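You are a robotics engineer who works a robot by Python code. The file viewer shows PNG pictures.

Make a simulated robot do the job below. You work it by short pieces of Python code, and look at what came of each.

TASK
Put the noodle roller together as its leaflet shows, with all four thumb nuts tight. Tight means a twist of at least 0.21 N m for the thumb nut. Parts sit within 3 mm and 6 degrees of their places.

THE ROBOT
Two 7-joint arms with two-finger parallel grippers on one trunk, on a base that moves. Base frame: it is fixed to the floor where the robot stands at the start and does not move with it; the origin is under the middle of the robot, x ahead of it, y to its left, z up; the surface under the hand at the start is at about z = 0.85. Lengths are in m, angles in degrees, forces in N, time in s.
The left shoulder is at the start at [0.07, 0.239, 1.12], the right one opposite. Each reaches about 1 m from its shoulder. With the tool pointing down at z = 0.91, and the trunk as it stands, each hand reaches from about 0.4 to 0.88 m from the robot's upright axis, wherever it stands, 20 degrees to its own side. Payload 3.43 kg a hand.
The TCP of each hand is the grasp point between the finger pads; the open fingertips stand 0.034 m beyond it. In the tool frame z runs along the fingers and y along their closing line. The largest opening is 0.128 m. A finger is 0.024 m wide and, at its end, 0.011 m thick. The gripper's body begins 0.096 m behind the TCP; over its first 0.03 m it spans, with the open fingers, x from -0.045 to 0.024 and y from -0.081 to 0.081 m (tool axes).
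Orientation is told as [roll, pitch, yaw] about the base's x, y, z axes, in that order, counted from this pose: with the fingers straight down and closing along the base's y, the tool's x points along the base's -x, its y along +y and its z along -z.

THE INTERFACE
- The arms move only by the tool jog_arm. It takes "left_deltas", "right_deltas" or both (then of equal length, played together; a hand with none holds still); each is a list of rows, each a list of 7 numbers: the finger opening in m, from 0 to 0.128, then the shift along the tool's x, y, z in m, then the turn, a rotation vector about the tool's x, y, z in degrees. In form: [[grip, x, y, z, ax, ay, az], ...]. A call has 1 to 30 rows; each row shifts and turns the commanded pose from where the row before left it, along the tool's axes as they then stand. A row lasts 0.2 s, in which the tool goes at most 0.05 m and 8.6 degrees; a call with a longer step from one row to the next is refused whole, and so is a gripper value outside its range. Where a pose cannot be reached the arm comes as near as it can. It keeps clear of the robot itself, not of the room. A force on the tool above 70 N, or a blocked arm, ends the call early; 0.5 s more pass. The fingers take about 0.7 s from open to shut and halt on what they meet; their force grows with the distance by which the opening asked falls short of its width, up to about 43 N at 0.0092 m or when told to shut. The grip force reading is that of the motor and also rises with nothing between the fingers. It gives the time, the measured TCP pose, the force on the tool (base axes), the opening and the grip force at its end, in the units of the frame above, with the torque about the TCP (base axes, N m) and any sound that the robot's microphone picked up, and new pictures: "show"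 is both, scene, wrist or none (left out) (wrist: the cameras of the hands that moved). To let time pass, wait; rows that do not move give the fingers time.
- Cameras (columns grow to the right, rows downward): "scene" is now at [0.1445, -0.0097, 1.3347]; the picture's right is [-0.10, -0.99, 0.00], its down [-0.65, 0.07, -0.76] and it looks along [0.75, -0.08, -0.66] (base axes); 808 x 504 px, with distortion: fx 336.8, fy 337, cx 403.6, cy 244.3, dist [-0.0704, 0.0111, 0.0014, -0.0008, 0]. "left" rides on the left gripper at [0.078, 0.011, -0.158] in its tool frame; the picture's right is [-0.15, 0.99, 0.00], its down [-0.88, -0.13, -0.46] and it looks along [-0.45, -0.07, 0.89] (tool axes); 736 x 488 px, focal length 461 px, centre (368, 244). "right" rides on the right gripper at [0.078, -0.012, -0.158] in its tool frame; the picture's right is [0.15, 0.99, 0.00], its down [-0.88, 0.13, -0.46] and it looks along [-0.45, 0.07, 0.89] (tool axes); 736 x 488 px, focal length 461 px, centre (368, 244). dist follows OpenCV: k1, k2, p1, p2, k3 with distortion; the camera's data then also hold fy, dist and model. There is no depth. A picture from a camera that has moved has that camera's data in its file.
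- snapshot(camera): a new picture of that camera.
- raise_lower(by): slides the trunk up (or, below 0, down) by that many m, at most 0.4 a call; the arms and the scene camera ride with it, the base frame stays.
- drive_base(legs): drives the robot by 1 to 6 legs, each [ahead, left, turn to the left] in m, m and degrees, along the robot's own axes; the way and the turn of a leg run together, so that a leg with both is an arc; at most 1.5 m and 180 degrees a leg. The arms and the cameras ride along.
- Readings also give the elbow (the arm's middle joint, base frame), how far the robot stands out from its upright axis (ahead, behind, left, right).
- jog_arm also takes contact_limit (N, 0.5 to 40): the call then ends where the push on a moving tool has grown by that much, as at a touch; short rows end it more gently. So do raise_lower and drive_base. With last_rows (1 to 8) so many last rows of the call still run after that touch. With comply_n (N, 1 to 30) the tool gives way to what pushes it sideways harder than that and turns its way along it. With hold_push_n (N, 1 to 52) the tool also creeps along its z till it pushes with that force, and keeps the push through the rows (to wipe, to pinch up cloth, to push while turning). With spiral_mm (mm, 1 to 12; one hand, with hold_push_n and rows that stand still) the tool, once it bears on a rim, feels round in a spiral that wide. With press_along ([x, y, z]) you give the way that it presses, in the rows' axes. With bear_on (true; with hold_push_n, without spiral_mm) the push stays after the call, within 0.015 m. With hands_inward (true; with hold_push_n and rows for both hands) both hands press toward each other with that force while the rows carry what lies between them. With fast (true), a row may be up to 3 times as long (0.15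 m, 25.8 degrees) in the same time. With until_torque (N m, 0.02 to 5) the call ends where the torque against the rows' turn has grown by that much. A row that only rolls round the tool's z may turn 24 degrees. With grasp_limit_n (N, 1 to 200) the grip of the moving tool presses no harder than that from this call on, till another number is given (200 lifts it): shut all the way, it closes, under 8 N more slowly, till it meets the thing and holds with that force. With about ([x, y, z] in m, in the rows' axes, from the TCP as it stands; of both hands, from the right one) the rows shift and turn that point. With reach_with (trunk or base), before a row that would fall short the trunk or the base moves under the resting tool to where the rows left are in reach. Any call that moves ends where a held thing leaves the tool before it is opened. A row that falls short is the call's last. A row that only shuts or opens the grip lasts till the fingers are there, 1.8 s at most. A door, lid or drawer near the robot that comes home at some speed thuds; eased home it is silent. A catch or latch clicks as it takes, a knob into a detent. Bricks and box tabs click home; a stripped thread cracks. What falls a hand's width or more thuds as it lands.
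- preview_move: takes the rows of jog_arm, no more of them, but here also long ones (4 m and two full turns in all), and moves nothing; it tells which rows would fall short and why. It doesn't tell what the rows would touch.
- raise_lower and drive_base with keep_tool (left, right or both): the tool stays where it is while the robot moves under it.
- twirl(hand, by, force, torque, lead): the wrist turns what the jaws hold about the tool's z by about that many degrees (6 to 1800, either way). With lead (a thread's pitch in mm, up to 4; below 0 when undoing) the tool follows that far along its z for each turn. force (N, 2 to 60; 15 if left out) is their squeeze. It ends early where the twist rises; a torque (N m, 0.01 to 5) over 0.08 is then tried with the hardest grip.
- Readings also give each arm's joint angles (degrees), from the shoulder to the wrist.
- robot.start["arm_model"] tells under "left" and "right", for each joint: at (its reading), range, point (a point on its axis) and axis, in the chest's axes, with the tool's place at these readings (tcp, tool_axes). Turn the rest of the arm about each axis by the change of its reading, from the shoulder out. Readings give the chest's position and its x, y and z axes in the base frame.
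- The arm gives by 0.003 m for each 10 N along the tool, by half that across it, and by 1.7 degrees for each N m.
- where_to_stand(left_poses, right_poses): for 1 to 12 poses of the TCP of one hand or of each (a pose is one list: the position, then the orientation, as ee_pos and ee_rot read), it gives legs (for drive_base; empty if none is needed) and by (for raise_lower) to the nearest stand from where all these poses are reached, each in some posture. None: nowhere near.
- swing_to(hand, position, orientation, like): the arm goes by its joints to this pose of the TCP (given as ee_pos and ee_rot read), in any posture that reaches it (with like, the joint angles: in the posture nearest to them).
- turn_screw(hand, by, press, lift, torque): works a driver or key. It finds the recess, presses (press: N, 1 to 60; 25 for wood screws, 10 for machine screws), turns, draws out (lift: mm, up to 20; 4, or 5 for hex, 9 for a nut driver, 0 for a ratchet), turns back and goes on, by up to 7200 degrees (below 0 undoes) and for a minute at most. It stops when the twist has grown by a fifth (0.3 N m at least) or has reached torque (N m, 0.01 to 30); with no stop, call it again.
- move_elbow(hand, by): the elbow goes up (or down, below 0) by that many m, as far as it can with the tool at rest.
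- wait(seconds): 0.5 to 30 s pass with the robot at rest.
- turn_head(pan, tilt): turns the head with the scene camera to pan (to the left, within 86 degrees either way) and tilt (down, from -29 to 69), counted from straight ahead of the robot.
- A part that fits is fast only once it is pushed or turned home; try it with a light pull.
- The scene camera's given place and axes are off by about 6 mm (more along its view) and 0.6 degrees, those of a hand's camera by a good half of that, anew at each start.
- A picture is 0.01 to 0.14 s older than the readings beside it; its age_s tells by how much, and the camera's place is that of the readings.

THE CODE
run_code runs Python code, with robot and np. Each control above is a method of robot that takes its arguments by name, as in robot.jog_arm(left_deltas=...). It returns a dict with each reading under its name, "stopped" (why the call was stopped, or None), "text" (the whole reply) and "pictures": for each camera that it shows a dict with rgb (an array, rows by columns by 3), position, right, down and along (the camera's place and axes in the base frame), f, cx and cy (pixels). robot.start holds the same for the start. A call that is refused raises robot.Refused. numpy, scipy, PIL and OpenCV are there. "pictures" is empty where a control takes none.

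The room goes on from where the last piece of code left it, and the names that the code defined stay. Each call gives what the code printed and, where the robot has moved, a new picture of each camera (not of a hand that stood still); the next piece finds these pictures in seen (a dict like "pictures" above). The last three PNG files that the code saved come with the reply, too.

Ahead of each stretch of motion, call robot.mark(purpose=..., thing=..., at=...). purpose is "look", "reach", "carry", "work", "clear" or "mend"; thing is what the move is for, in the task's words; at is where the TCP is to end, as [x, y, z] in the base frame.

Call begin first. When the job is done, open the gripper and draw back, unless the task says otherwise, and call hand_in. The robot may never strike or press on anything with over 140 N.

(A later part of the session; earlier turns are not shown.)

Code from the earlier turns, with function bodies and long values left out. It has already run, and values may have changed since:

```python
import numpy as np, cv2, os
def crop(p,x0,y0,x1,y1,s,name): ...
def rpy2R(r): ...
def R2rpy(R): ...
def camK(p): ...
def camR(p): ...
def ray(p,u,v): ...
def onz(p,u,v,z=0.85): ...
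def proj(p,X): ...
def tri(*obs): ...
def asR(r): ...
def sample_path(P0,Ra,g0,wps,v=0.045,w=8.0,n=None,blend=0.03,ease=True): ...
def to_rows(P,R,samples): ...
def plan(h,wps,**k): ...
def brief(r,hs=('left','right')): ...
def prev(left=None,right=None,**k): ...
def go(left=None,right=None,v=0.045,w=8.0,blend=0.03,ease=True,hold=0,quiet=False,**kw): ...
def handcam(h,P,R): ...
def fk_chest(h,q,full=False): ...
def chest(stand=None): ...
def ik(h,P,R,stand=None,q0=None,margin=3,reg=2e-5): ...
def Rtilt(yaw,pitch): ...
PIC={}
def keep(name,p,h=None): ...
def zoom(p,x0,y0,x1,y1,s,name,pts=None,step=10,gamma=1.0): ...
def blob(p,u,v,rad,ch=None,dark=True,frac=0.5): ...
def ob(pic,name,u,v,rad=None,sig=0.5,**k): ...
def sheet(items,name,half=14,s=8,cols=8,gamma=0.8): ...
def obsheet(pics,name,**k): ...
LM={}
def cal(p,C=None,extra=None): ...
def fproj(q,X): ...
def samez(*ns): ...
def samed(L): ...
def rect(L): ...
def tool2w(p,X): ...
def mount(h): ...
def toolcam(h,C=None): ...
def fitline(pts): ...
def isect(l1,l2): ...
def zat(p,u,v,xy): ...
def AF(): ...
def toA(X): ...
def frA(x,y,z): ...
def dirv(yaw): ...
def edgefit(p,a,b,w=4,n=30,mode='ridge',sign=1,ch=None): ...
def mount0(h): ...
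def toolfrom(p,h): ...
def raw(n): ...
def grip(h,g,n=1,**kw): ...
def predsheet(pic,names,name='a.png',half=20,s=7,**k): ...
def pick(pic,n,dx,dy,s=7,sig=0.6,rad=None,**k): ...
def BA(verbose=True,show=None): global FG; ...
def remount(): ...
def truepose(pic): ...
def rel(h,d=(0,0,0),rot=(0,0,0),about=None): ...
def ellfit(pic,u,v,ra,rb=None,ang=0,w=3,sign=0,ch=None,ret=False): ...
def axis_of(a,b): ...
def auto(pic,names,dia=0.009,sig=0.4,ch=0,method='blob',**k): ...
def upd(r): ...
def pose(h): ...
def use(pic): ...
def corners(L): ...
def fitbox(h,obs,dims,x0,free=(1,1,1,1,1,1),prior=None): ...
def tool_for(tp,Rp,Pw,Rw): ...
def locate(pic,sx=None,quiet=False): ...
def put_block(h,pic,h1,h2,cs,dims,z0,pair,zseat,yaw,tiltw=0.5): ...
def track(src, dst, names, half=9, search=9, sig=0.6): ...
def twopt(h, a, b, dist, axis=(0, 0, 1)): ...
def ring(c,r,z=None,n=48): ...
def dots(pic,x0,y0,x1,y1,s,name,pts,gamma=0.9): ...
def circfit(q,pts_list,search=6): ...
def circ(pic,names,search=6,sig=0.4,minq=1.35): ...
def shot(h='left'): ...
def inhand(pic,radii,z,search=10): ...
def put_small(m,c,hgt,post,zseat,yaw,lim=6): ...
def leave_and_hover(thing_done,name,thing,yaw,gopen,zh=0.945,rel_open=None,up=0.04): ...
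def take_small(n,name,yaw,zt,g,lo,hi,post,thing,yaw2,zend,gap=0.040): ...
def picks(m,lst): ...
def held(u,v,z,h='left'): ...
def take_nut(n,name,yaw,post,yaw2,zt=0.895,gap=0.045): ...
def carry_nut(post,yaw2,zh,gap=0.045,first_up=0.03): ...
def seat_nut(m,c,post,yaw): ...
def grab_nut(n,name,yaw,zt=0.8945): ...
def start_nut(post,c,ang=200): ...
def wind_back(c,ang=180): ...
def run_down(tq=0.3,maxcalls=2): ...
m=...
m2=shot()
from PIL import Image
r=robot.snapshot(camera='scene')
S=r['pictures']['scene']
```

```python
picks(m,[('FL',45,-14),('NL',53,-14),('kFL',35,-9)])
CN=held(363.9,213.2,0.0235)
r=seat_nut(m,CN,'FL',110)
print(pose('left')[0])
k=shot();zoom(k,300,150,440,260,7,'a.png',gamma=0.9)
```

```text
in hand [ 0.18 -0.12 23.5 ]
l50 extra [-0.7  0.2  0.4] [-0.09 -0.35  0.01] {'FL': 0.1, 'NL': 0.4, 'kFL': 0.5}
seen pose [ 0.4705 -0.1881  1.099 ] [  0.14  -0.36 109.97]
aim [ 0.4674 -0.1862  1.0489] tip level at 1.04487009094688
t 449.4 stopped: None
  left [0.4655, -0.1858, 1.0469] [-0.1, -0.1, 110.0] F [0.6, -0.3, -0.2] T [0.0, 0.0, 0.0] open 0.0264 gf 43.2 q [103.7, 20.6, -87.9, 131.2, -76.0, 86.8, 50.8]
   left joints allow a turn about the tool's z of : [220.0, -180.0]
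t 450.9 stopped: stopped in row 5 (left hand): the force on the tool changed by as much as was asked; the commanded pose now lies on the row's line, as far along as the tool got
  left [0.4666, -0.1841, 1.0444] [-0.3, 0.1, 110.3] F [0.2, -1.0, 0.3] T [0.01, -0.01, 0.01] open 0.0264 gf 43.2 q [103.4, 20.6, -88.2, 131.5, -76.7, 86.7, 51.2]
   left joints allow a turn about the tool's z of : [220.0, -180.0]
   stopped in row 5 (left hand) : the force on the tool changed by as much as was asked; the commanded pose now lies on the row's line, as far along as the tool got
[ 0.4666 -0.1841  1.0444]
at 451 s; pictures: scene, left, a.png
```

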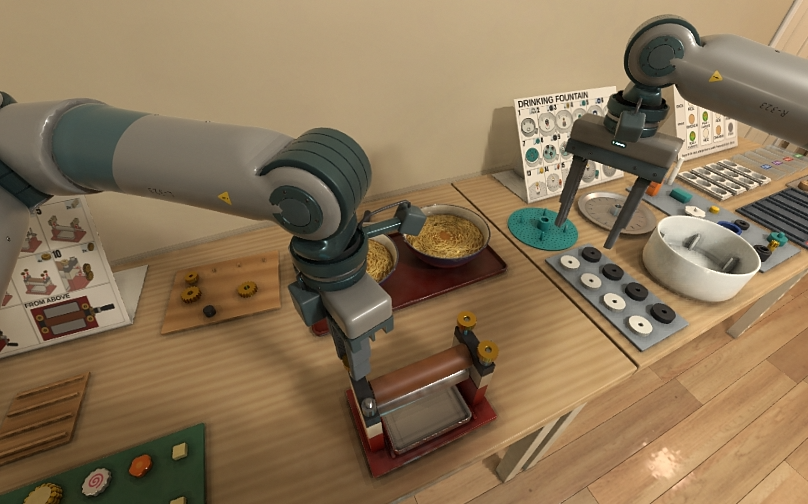

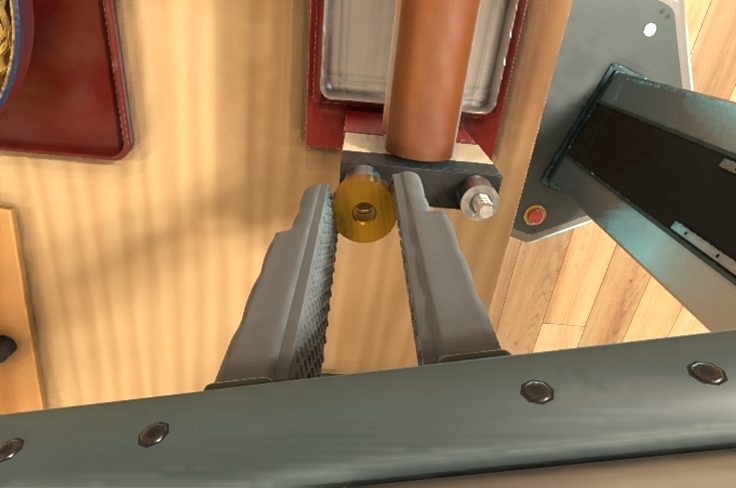

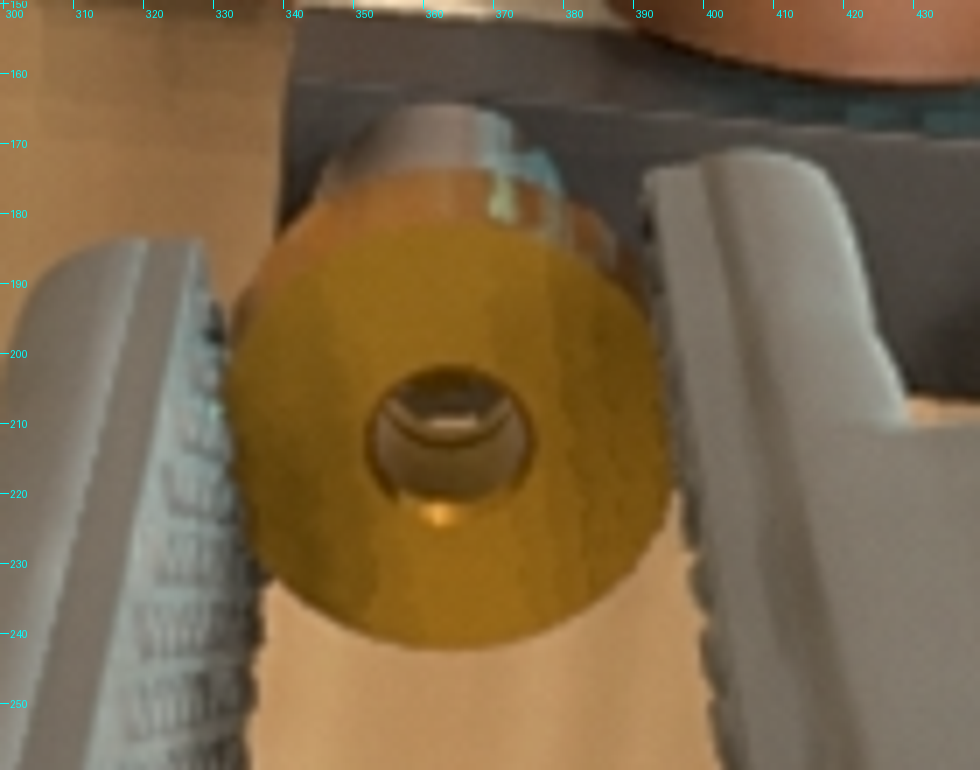

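```python
print(k)
predsheet(k,['NL','kFL','kNL','cap'],'b.png',half=14,s=11,cols=4,gamma=0.9)
zoom(k,440,160,520,240,11,'a.png',gamma=0.9)
```

```text
l52
at 451 s; pictures: b.png, a.png
```

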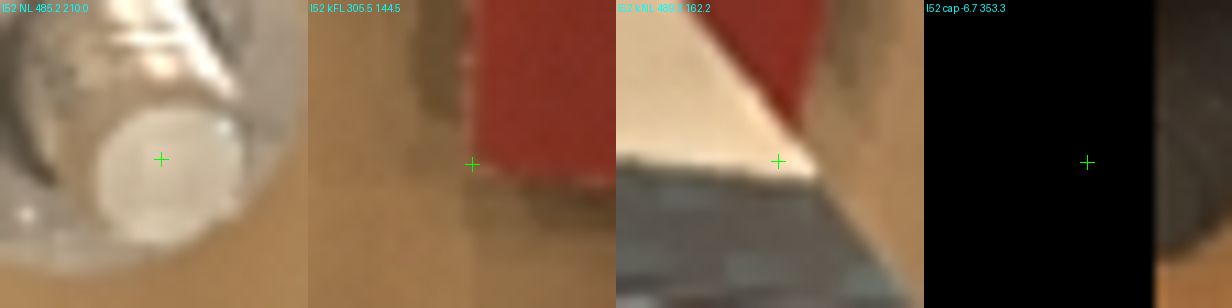

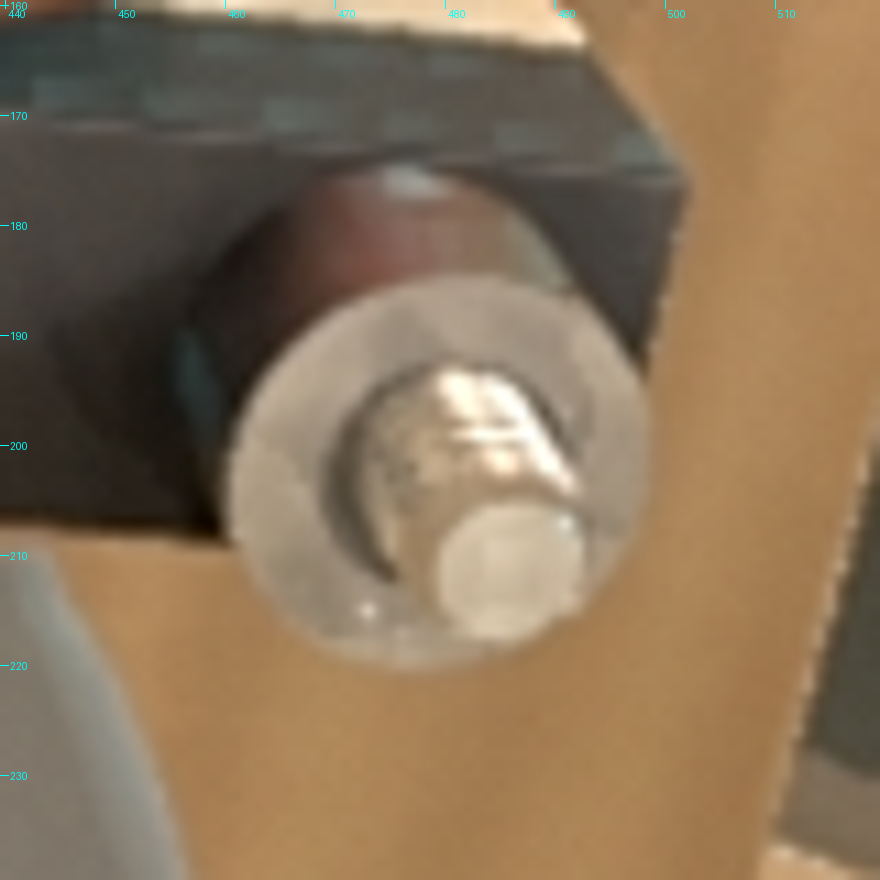

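```python
picks(k,[('NL',9,17),('kFL',-1,-3)])
locate(k);P,R=truepose(k);print(P,R2rpy(R))
c=held(363.6,211.8,0.0235)
nb=P+R@(c+[0,0,0.0143]);print('nut bottom',nb,'offset mm',(nb-LM['FL'])*1e3)
```

```text
l52 extra [-0.2 -0.5  0.3] [ 0.01  0.01 -0.12] {'NL': 0.2, 'kFL': 1.0}
[ 0.4666 -0.186   1.0449] [ -0.2094   0.1768 110.3323]
in hand [ 0.82 -0.15 23.5 ]
nut bottom [ 0.4672 -0.1868  1.0071] offset mm [-0.3165 -0.4405  0.033 ]
at 451 s; pictures: none, as the robot has not moved
```

```python
use(k)
r=go(left=[rel('left',[0.0003,0.0004,-0.010])],v=0.002,contact_limit=5,ease=False)
k=shot();zoom(k,300,150,440,260,7,'a.png',gamma=0.9)
```

```text
seen pose [ 0.4666 -0.186   1.0449] [ -0.21   0.18 110.33]
t 452.4 stopped: stopped in row 5 (left hand): the force on the tool changed by as much as was asked; the commanded pose now lies on the row's line, as far along as the tool got
  left [0.4669, -0.1852, 1.0396] [0.0, 0.3, 110.3] F [2.0, -1.2, -0.7] T [-0.02, -0.06, 0.02] open 0.0264 gf 42.9 q [102.8, 20.7, -88.5, 131.7, -77.5, 86.5, 51.2]
   left joints allow a turn about the tool's z of : [220.0, -180.0]
   stopped in row 5 (left hand) : the force on the tool changed by as much as was asked; the commanded pose now lies on the row's line, as far along as the tool got
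at 452 s; pictures: scene, left, a.png
```

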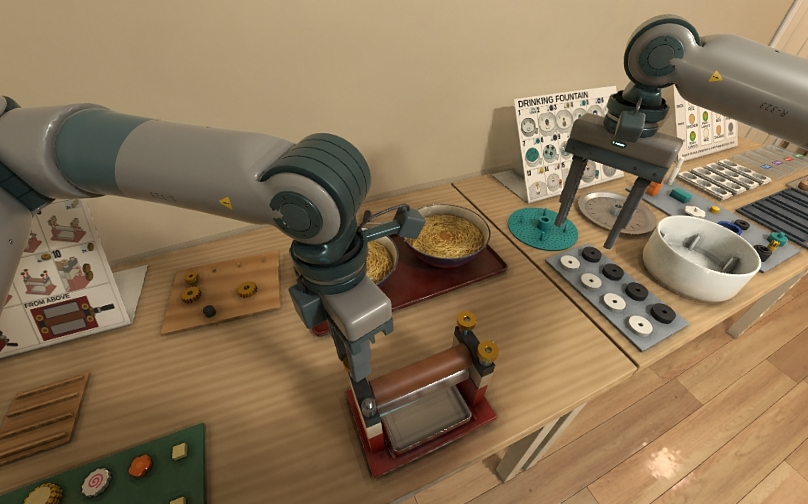

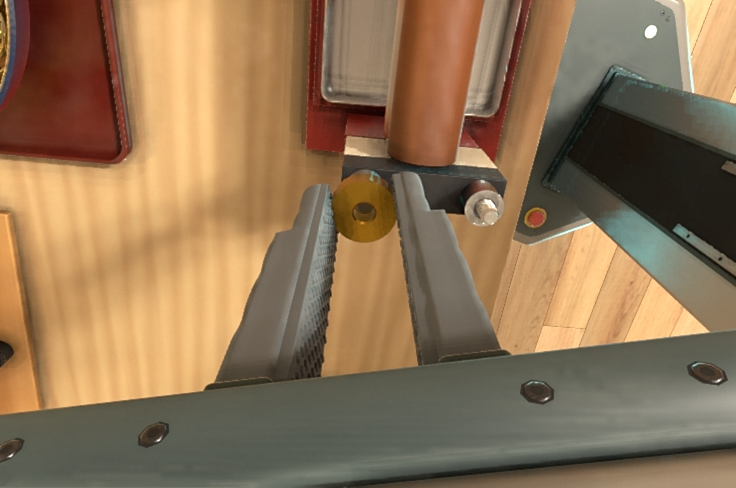

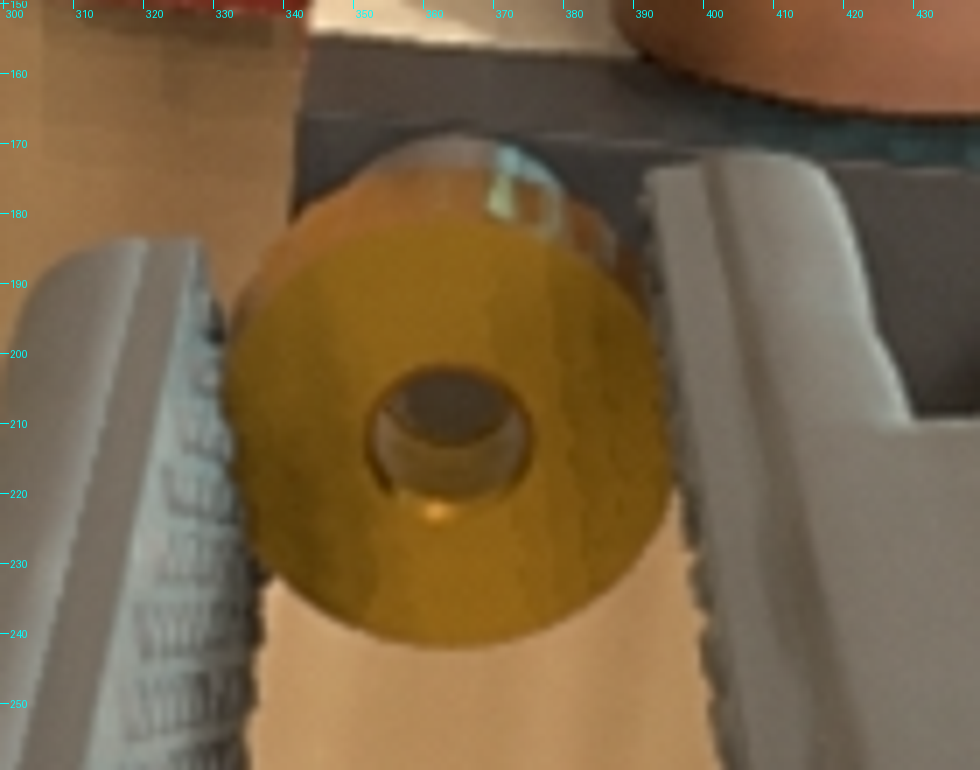

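```python
CN=held(363.4,211.5,0.0235)
r=start_nut('FL',CN)
k=shot();zoom(k,300,150,440,260,7,'a.png',gamma=0.9)
```

```text
in hand [ 0.97 -0.22 23.5 ]
t 456.1 stopped: None
  left [0.4673, -0.1852, 1.0374] [-0.1, -0.4, -89.5] F [0.3, -0.4, 5.8] T [0.02, 0.18, 0.05] open 0.0264 gf 43.6 q [88.0, 18.6, -73.1, 131.4, -80.9, 103.0, -145.8]
   left joints allow a turn about the tool's z of : [20.0, -320.0]
at 456 s; pictures: scene, left, a.png
```

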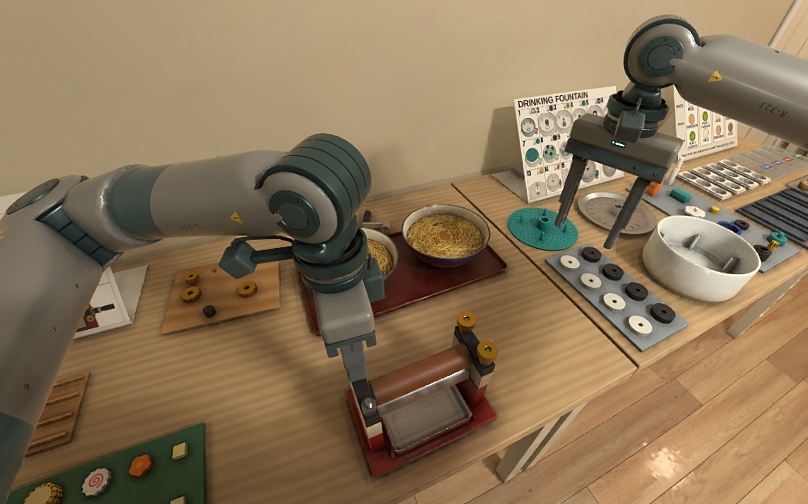

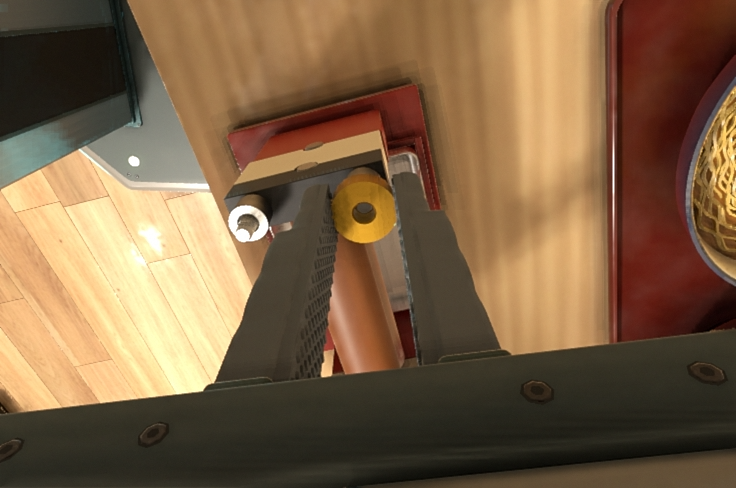

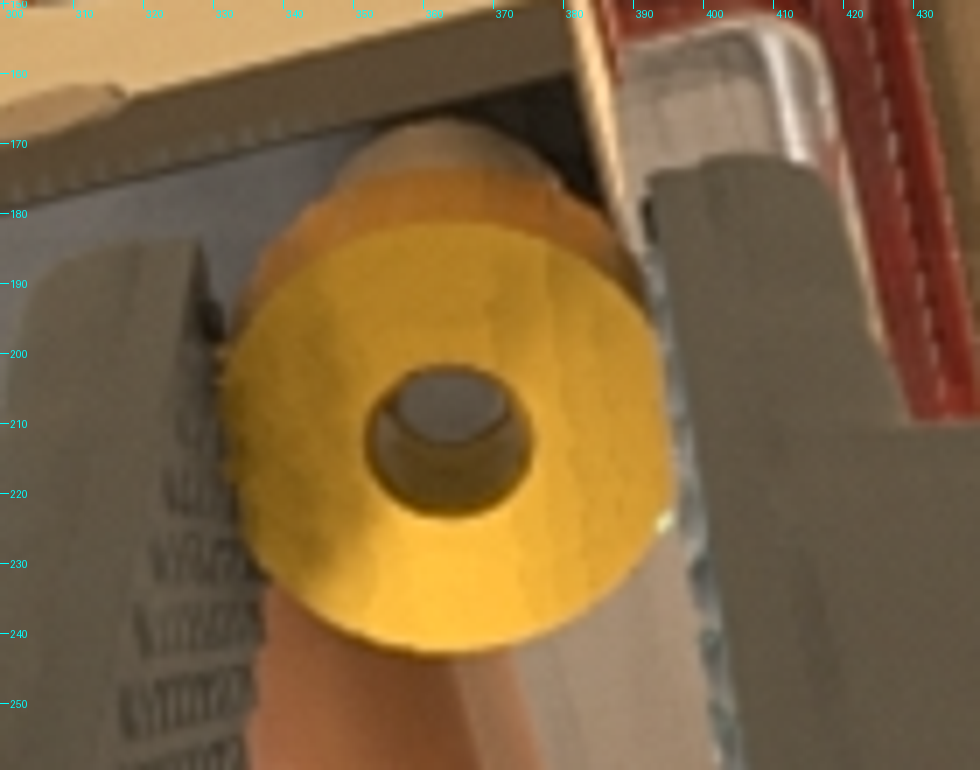

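```python
r=run_down()
print(r['text'][:900])
```

```text
t 514.4 stopped: None
  left [0.4659, -0.1858, 1.0354] [0.1, -0.3, -90.4] F [0.3, -0.1, 0.5] T [-0.03, 0.01, -0.04] open 0.0417 gf 0.0 q [79.3, 15.3, -64.1, 131.7, -82.9, 113.8, -144.7]
   left_mean force : [-0.29, 0.14, 0.31]
   right_mean force : [0.13, 0.13, -0.38]
   fingers rolled : 900.0
   strokes : 6
t 546.8 stopped: the twist at the wrist rose to the torque asked for
  left [0.4676, -0.185, 1.035] [-0.2, 0.0, -55.0] F [-0.8, 0.7, 0.1] T [0.01, 0.0, 0.01] open 0.0416 gf 0.0 q [79.1, 15.2, -64.1, 131.4, -82.9, 114.1, -109.6]
   left_mean force : [-0.12, -0.21, -0.31]
   right_mean force : [-0.09, -0.24, 0.04]
   fingers rolled : 324.0
   strokes : 4
rolled 1224.0
clock: 546.8
left_ee_pos: [0.4676, -0.185, 1.035]
left_ee_rot: [-0.2, 0.0, -55.0]
left_force: [-0.8, 0.7, 0.1]
left_mean force: [-0.12, -0.21, -0.31]
left_ft_torque: [0.01, 0.0, 0.01]
left_opening: 0.0416
left_gripper_force: 0.0
left_joint angles: [79.1, 15.2, -64.1, 131.4, -82.9, 114.1, -109.6]
left_elbow: [0.6154, 0.0842, 1.1282]
right_ee_pos: [0.5393, -0.5843, 1.109]
right_ee_rot: [0.4, 0.5, -60.1]
right_force: [-0.1, -0.4, -0.5]
right_mean force: [-0.09, -0.24, 0.04]
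right_ft_torque: [-0.03, 0.02, 0.02]
right_opening: 0.0702
right_gripper_force: 0.0
right_joint angles: [108.0, 59.5, -89.6, 111.2, -75.4, 100.8, -77.0]
right_elbow: [0.2703, -0.7845, 1.2726]
trunk travel left (down, up): [-0.677, 0.263]
robot x, y, heading: [0.076, -0.1458, -10.4]
stands out: [0.596, 0.299, 0.406, 0.667]
chest position: [0.0826, -0.1489, 1.1959]
chest axes: [[0.9841, -0.1775, -0.0039], [0.1776, 0.9841,
at 547 s; pictures: scene, left, a.png
```

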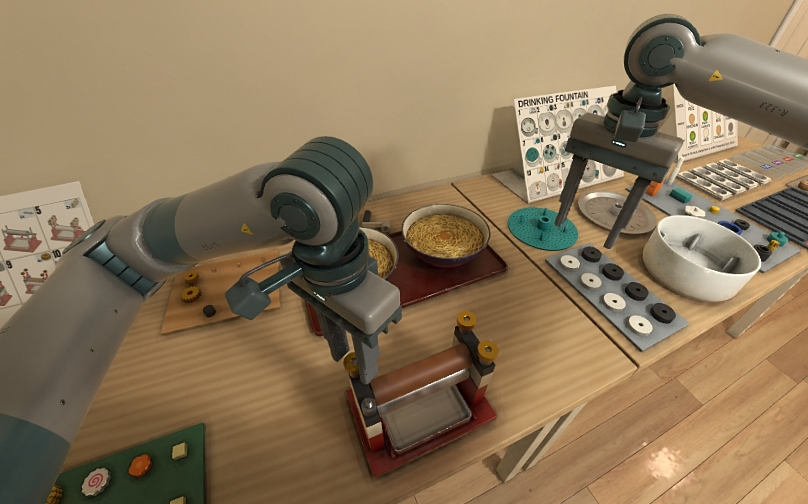

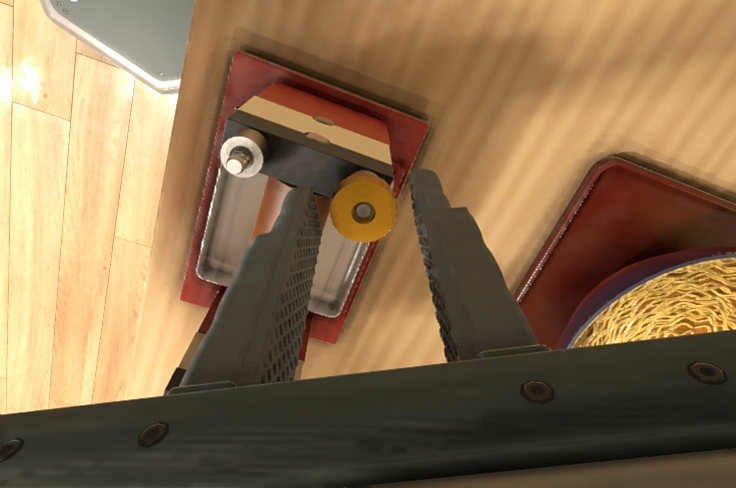

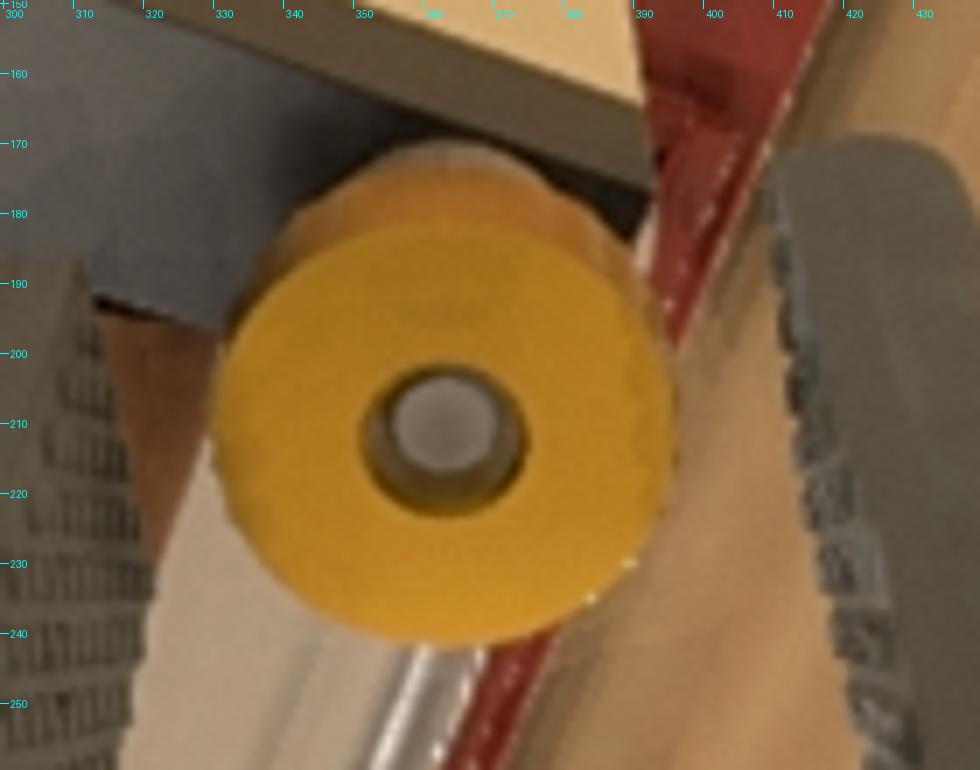

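```python
n=leave_and_hover('thumb nut','n1','thumb nut',32,0.040,up=0.035)
o=circ(n,['n1','g1','g2','cap']);print(o);locate(n)
predsheet(n,['n1','g1','g2','cap'],'b.png',half=40,s=4,cols=4,gamma=0.9)
```

```text
t 550.9 stopped: None
  left [0.8721, 0.1352, 0.9449] [-0.2, -0.2, 32.1] F [-0.3, 0.9, 0.2] T [-0.01, 0.0, -0.02] open 0.0402 gf 0.0 q [85.1, 44.0, -82.7, 65.8, -95.0, 91.6, -116.1]
   left joints allow a turn about the tool's z of : [50.0, -290.0]
{'n1': ([1.0, 3.6], 2.15), 'g1': ([1.4, 4.0], 2.72)}
l56 extra [-0.2 -0.6 -0. ] [ 0.29 -0.07 -0.08] {'n1': 0.2, 'g1': 0.2}
at 551 s; pictures: scene, left, b.png
```

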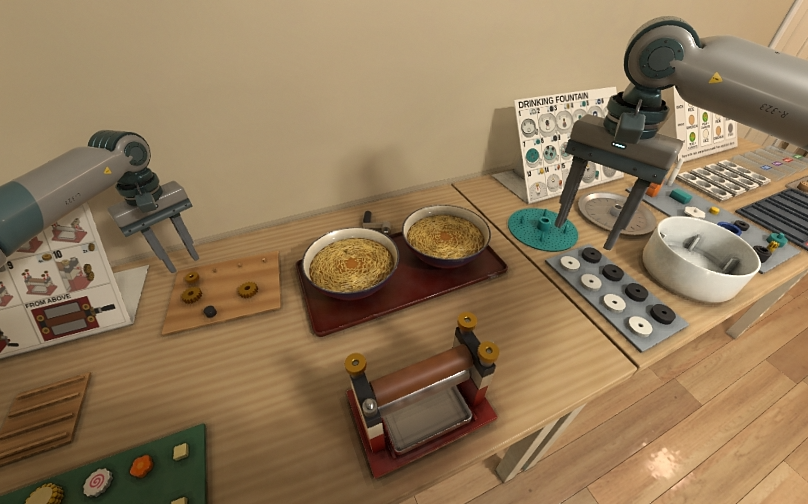

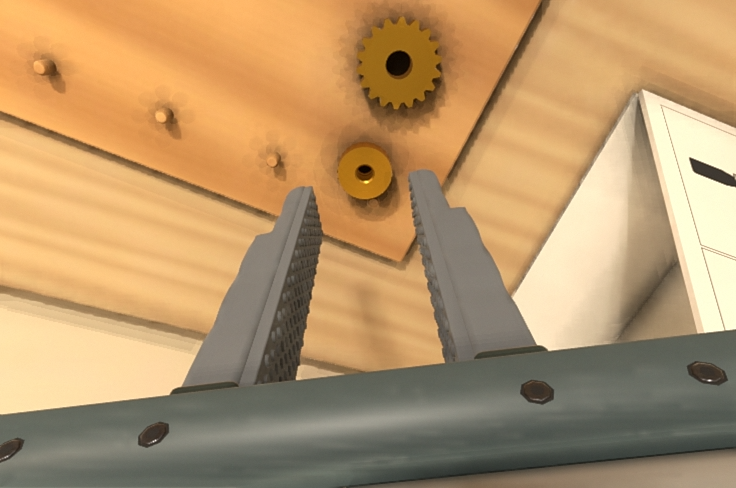

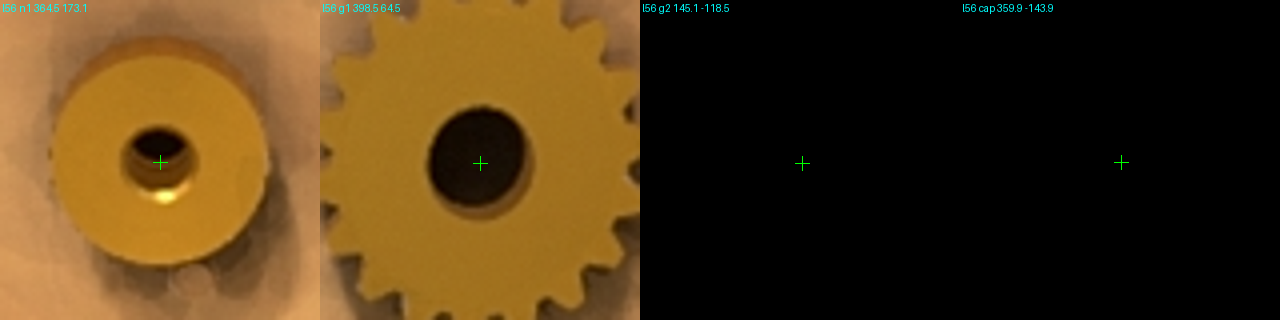

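```python
NG=n
ok,zh=grab_nut(n,'n1',32);print(ok,zh)
if ok: m=carry_nut('NL',110,zh,gap=0.052,first_up=0.05)
```

```text
seen pose [0.872  0.1352 0.9453] [-0.15  0.1  32.16]
t 552.2 stopped: None
  left [0.8702, 0.1355, 0.8942] [-0.1, -0.1, 32.1] F [-1.1, 0.7, -0.4] T [-0.01, 0.03, -0.01] open 0.0402 gf 0.1 q [81.0, 43.6, -83.3, 65.2, -96.3, 87.3, -116.3]
   left joints allow a turn about the tool's z of : [50.0, -290.0]
in hand [-0.75 -0.24 22.9 ] [364.  215.8] 1.23
t 553.4 stopped: None
  left [0.8712, 0.1351, 0.8937] [0.0, -0.1, 32.1] F [-0.4, -0.6, 0.4] T [0.03, 0.01, 0.0] open 0.0263 gf 43.4 q [81.0, 43.4, -83.3, 65.0, -96.2, 87.4, -116.3]
   left_mean force : [-0.01, -0.05, 0.06]
   right_mean force : [0.24, 0.0, 0.02]
   left joints allow a turn about the tool's z of : [50.0, -290.0]
True 0.022900021260163994
t 557.4 stopped: None
  left [0.4113, -0.1926, 1.0979] [0.0, 0.1, 109.8] F [-0.6, -0.1, -0.1] T [0.0, 0.0, -0.01] open 0.0263 gf 43.1 q [113.3, 16.3, -85.6, 133.8, -66.4, 82.5, 57.0]
   left joints allow a turn about the tool's z of : [240.0, -190.0]
l58 [240.0, -190.0]
in hand [-1.2  -0.26 22.9 ] [364.1 216.8] 1.25
at 557 s; pictures: scene, left, a.png, b.png
```

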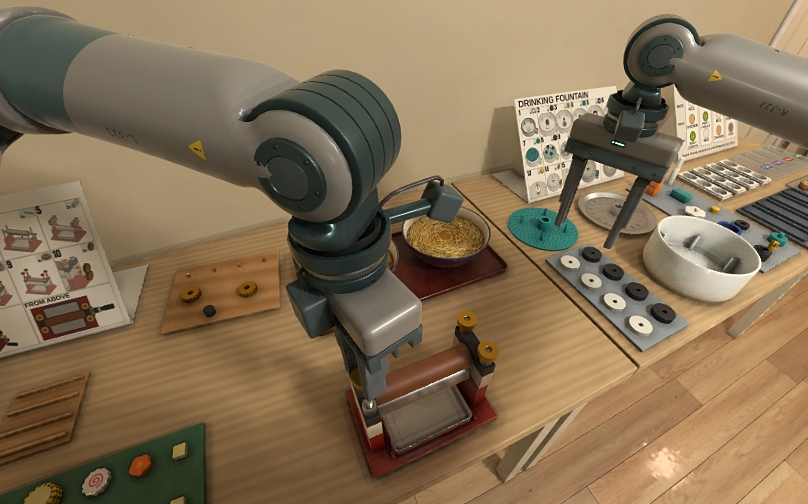

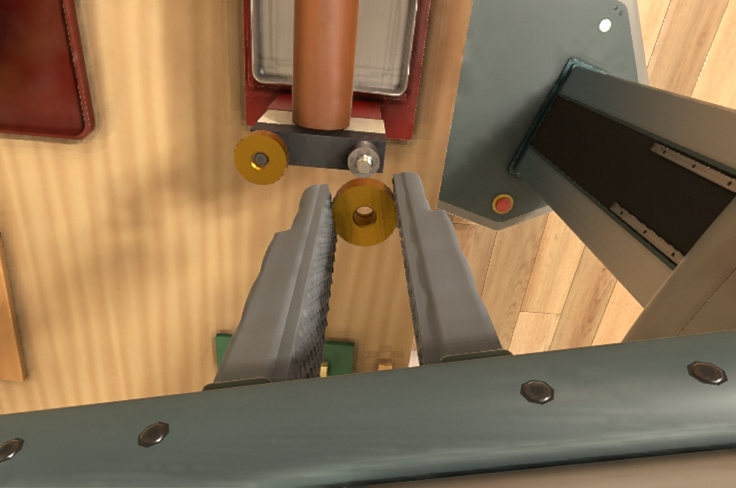

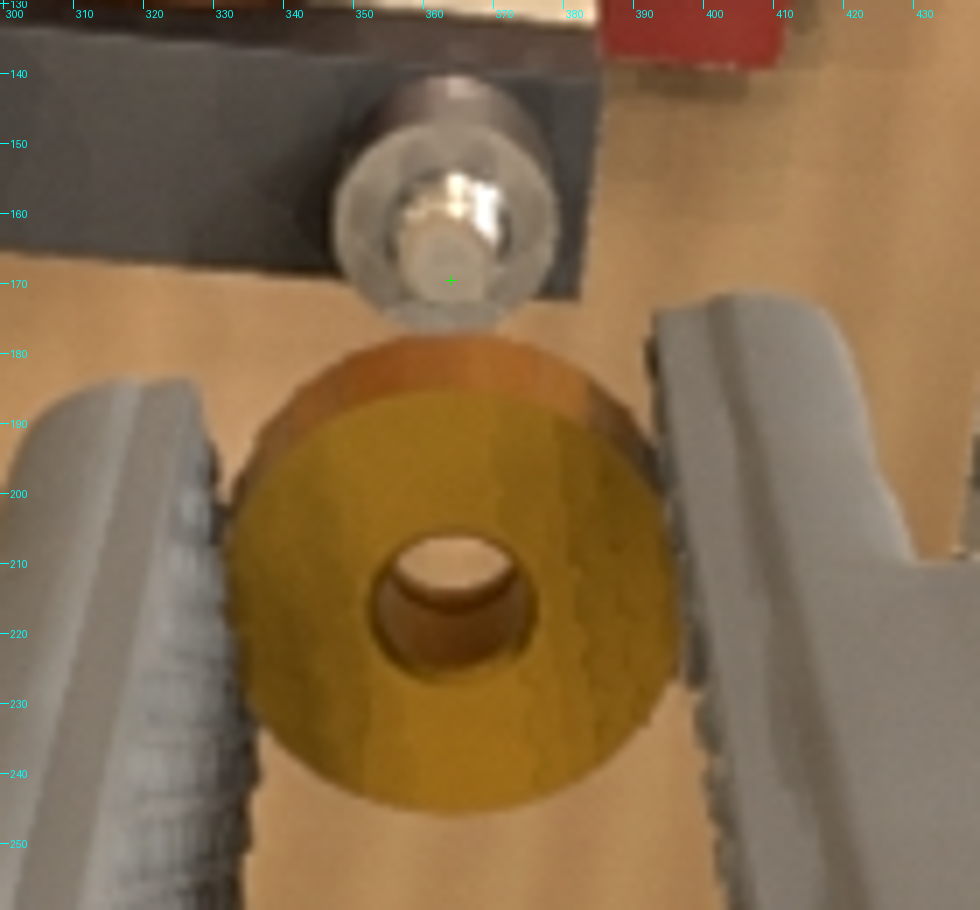

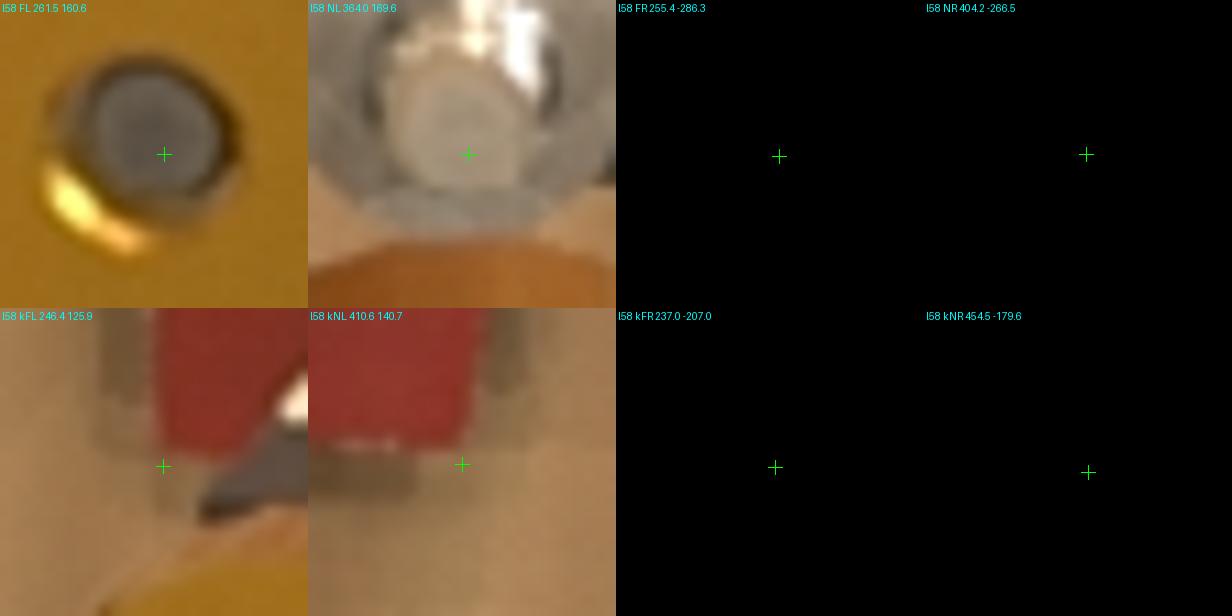

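```python
picks(m,[('FL',-7,-22),('NL',-5,-22),('kFL',-6,-12),('kNL',1,-13)])
CN=held(364.3,216.4,0.0228)
r=seat_nut(m,CN,'NL',110)
k=shot();zoom(k,300,150,440,260,7,'a.png',gamma=0.9)
```

```text
in hand [-0.99 -0.13 22.8 ]
l58 extra [0.2 0.5 0.2] [-0.1   0.02 -0.01] {'FL': 0.1, 'NL': 0.1, 'kFL': 0.5, 'kNL': 0.5}
seen pose [ 0.412  -0.1942  1.0969] [ -0.02  -0.13 109.86]
aim [ 0.4122 -0.1934  1.0482] tip level at 1.0442024291818042
t 559.6 stopped: None
  left [0.41, -0.1915, 1.0473] [0.0, 0.1, 109.8] F [-0.3, 0.5, -0.2] T [-0.01, 0.04, 0.03] open 0.0263 gf 42.5 q [108.8, 15.3, -90.1, 136.7, -74.1, 80.3, 60.2]
   left joints allow a turn about the tool's z of : [240.0, -200.0]
t 561.2 stopped: stopped in row 5 (left hand): the force on the tool changed by as much as was asked; the commanded pose now lies on the row's line, as far along as the tool got
  left [0.4108, -0.1925, 1.0426] [-0.3, 0.2, 109.9] F [1.3, -0.5, -1.0] T [-0.05, -0.08, 0.02] open 0.0263 gf 42.9 q [108.4, 15.2, -90.5, 137.2, -75.1, 80.2, 60.8]
   left joints allow a turn about the tool's z of : [240.0, -200.0]
   stopped in row 5 (left hand) : the force on the tool changed by as much as was asked; the commanded pose now lies on the row's line, as far along as the tool got
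at 561 s; pictures: scene, left, a.png
```

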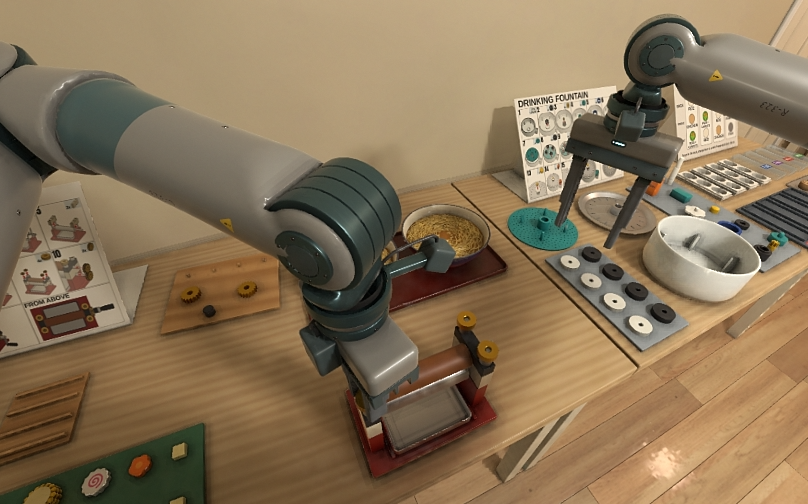

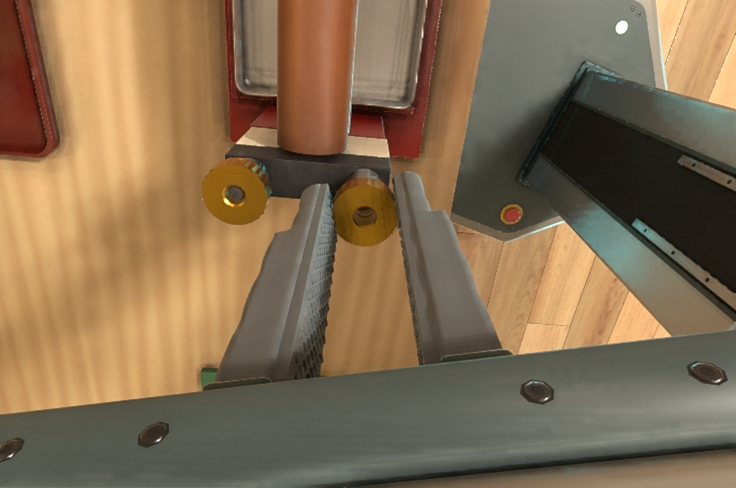

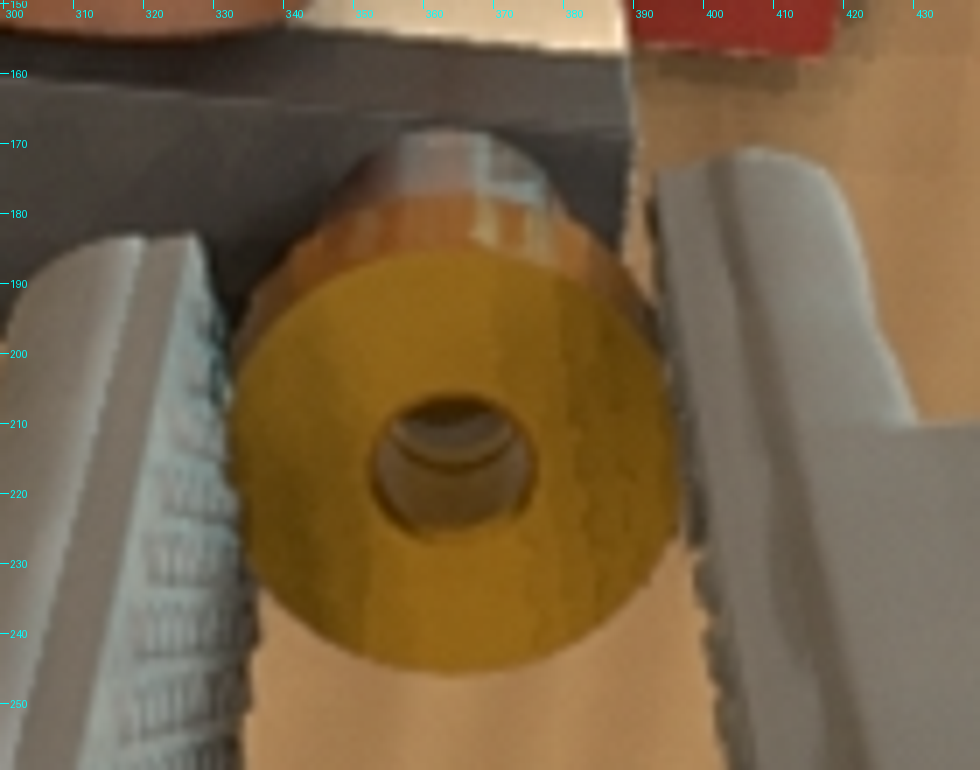

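```python
r=go(left=[rel('left',[0.0003,-0.0002,-0.008])],v=0.002,contact_limit=5,ease=False)
k=shot();zoom(k,300,150,440,260,7,'a.png',gamma=0.9)
```

```text
t 562.4 stopped: stopped in row 4 (left hand): the force on the tool changed by as much as was asked; the commanded pose now lies on the row's line, as far along as the tool got
  left [0.411, -0.1922, 1.0426] [-0.3, 0.3, 109.9] F [-0.2, -0.4, -0.3] T [-0.02, -0.02, -0.02] open 0.0263 gf 43.5 q [108.3, 15.3, -90.4, 137.2, -75.3, 80.3, 60.7]
   left joints allow a turn about the tool's z of : [240.0, -200.0]
   stopped in row 4 (left hand) : the force on the tool changed by as much as was asked; the commanded pose now lies on the row's line, as far along as the tool got
at 562 s; pictures: scene, a.png
```

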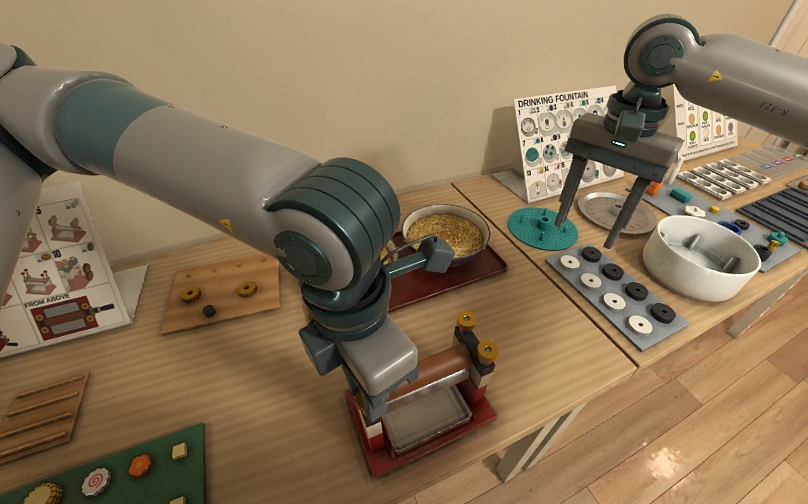

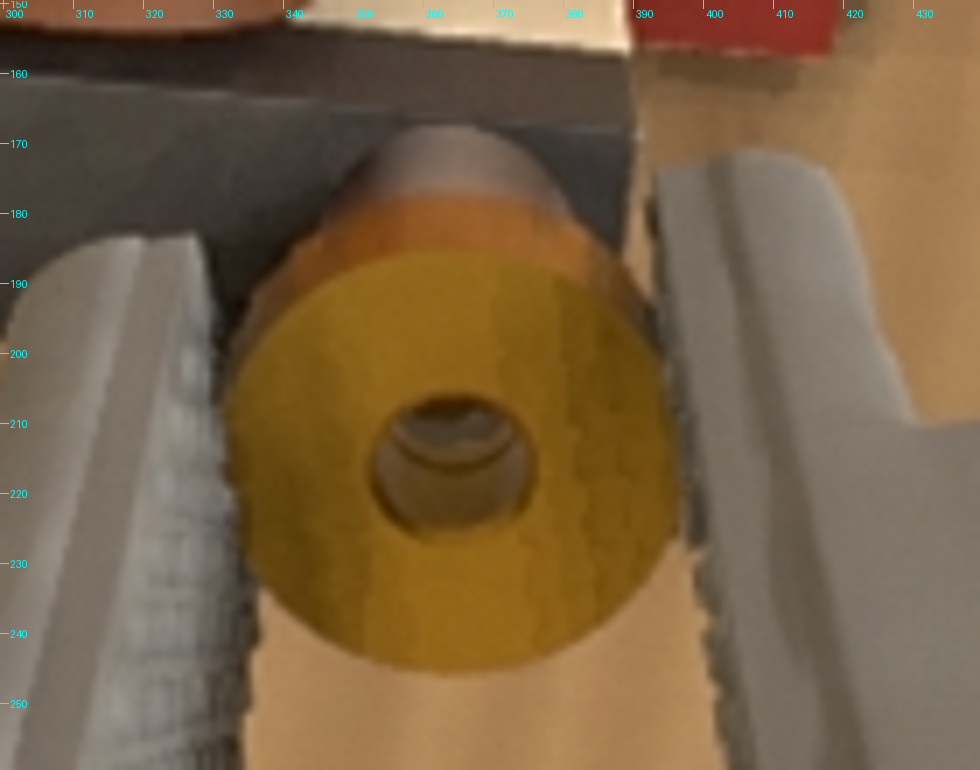

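```python
print(k)
predsheet(k,['FL','kFL','kNL','NL'],'b.png',half=14,s=11,cols=4,gamma=0.9)
zoom(k,195,150,285,240,10,'a.png',gamma=0.9)
```

```text
l60
at 562 s; pictures: b.png, a.png
```

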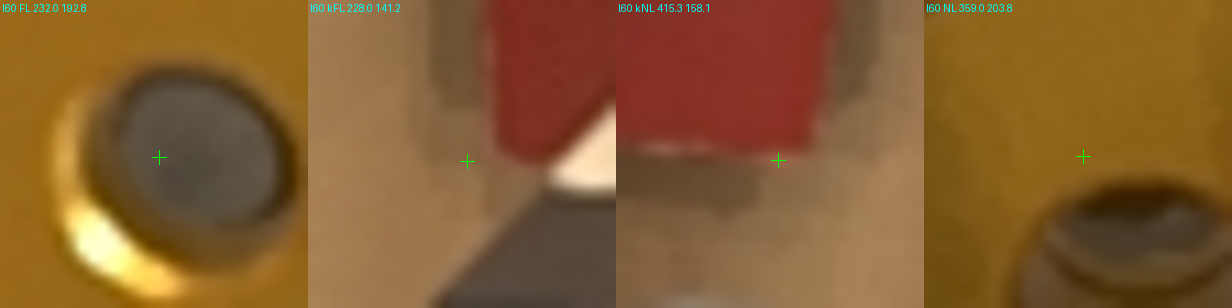

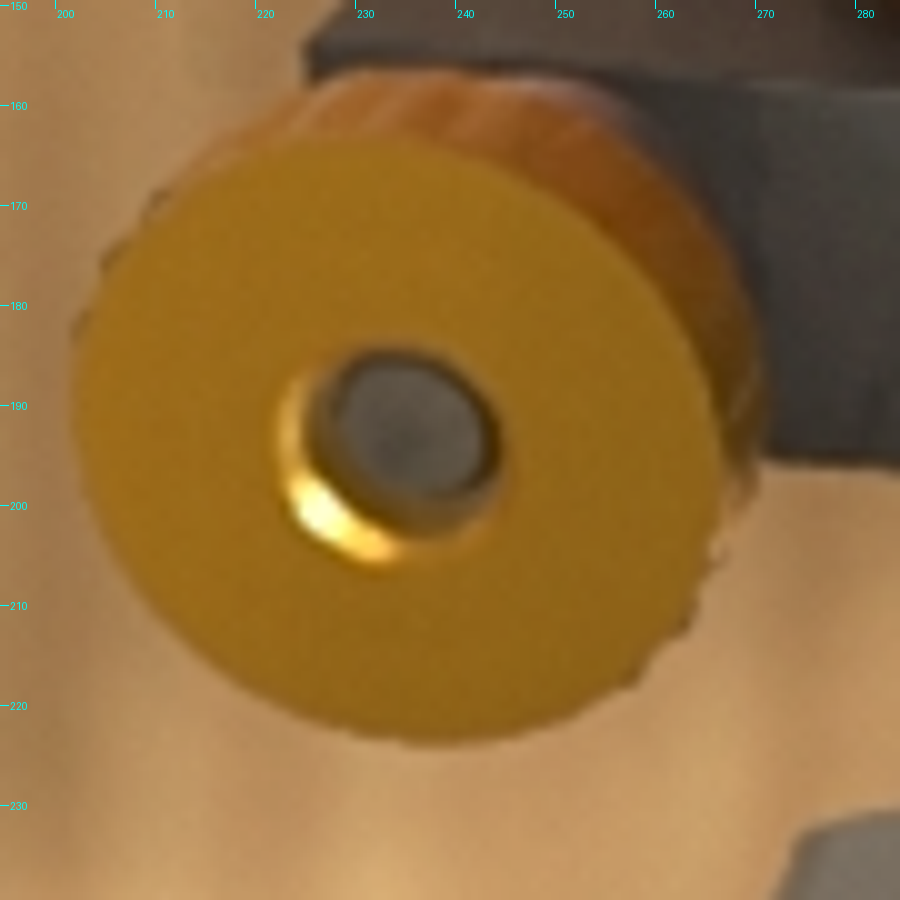

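```python
picks(k,[('FL',39,-5),('kFL',27,-3),('kNL',31,-5)])
locate(k);P,R=truepose(k);print(P,R2rpy(R))
c=held(364.3,216.6,0.0228)
nb=P+R@(c+[0,0,0.0143]);print('nut bottom',nb,'offset mm',(nb-LM['NL'])*1e3)
print(fproj(cal(k),LM['NL']))
```

```text
l60 extra [-0.6  0.1 -0.1] [-0.04 -0.22 -0.01] {'FL': 0.1, 'kFL': 0.4, 'kNL': 0.2}
[ 0.4108 -0.1932  1.0435] [ -0.5314   0.2981 109.7445]
in hand [-1.08 -0.14 22.8 ]
nut bottom [ 0.411  -0.1922  1.0064] offset mm [-1.0121  0.2309 -0.7253]
[[362.1493 203.2828]]
at 562 s; pictures: none, as the robot has not moved
```

```python
P,R=pose('left')
r=go(left=[(P+[0.0013,-0.0003,-0.0003],R),(P+[0.0013,-0.0003,-0.008],R)],v=0.0015,contact_limit=6,ease=False,blend=0.0005)
k=shot();zoom(k,300,150,440,260,7,'a.png',gamma=0.9)
```

```text
t 564.1 stopped: stopped in row 6 (left hand): the force on the tool changed by as much as was asked; the commanded pose now lies on the row's line, as far along as the tool got
  left [0.4117, -0.1923, 1.0387] [-0.1, 0.3, 109.9] F [-0.7, -4.1, -0.4] T [-0.06, -0.03, 0.01] open 0.0263 gf 42.7 q [107.7, 15.5, -90.8, 137.3, -76.0, 80.1, 60.7]
   left joints allow a turn about the tool's z of : [240.0, -200.0]
   stopped in row 6 (left hand) : the force on the tool changed by as much as was asked; the commanded pose now lies on the row's line, as far along as the tool got
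at 564 s; pictures: scene, left, a.png
```

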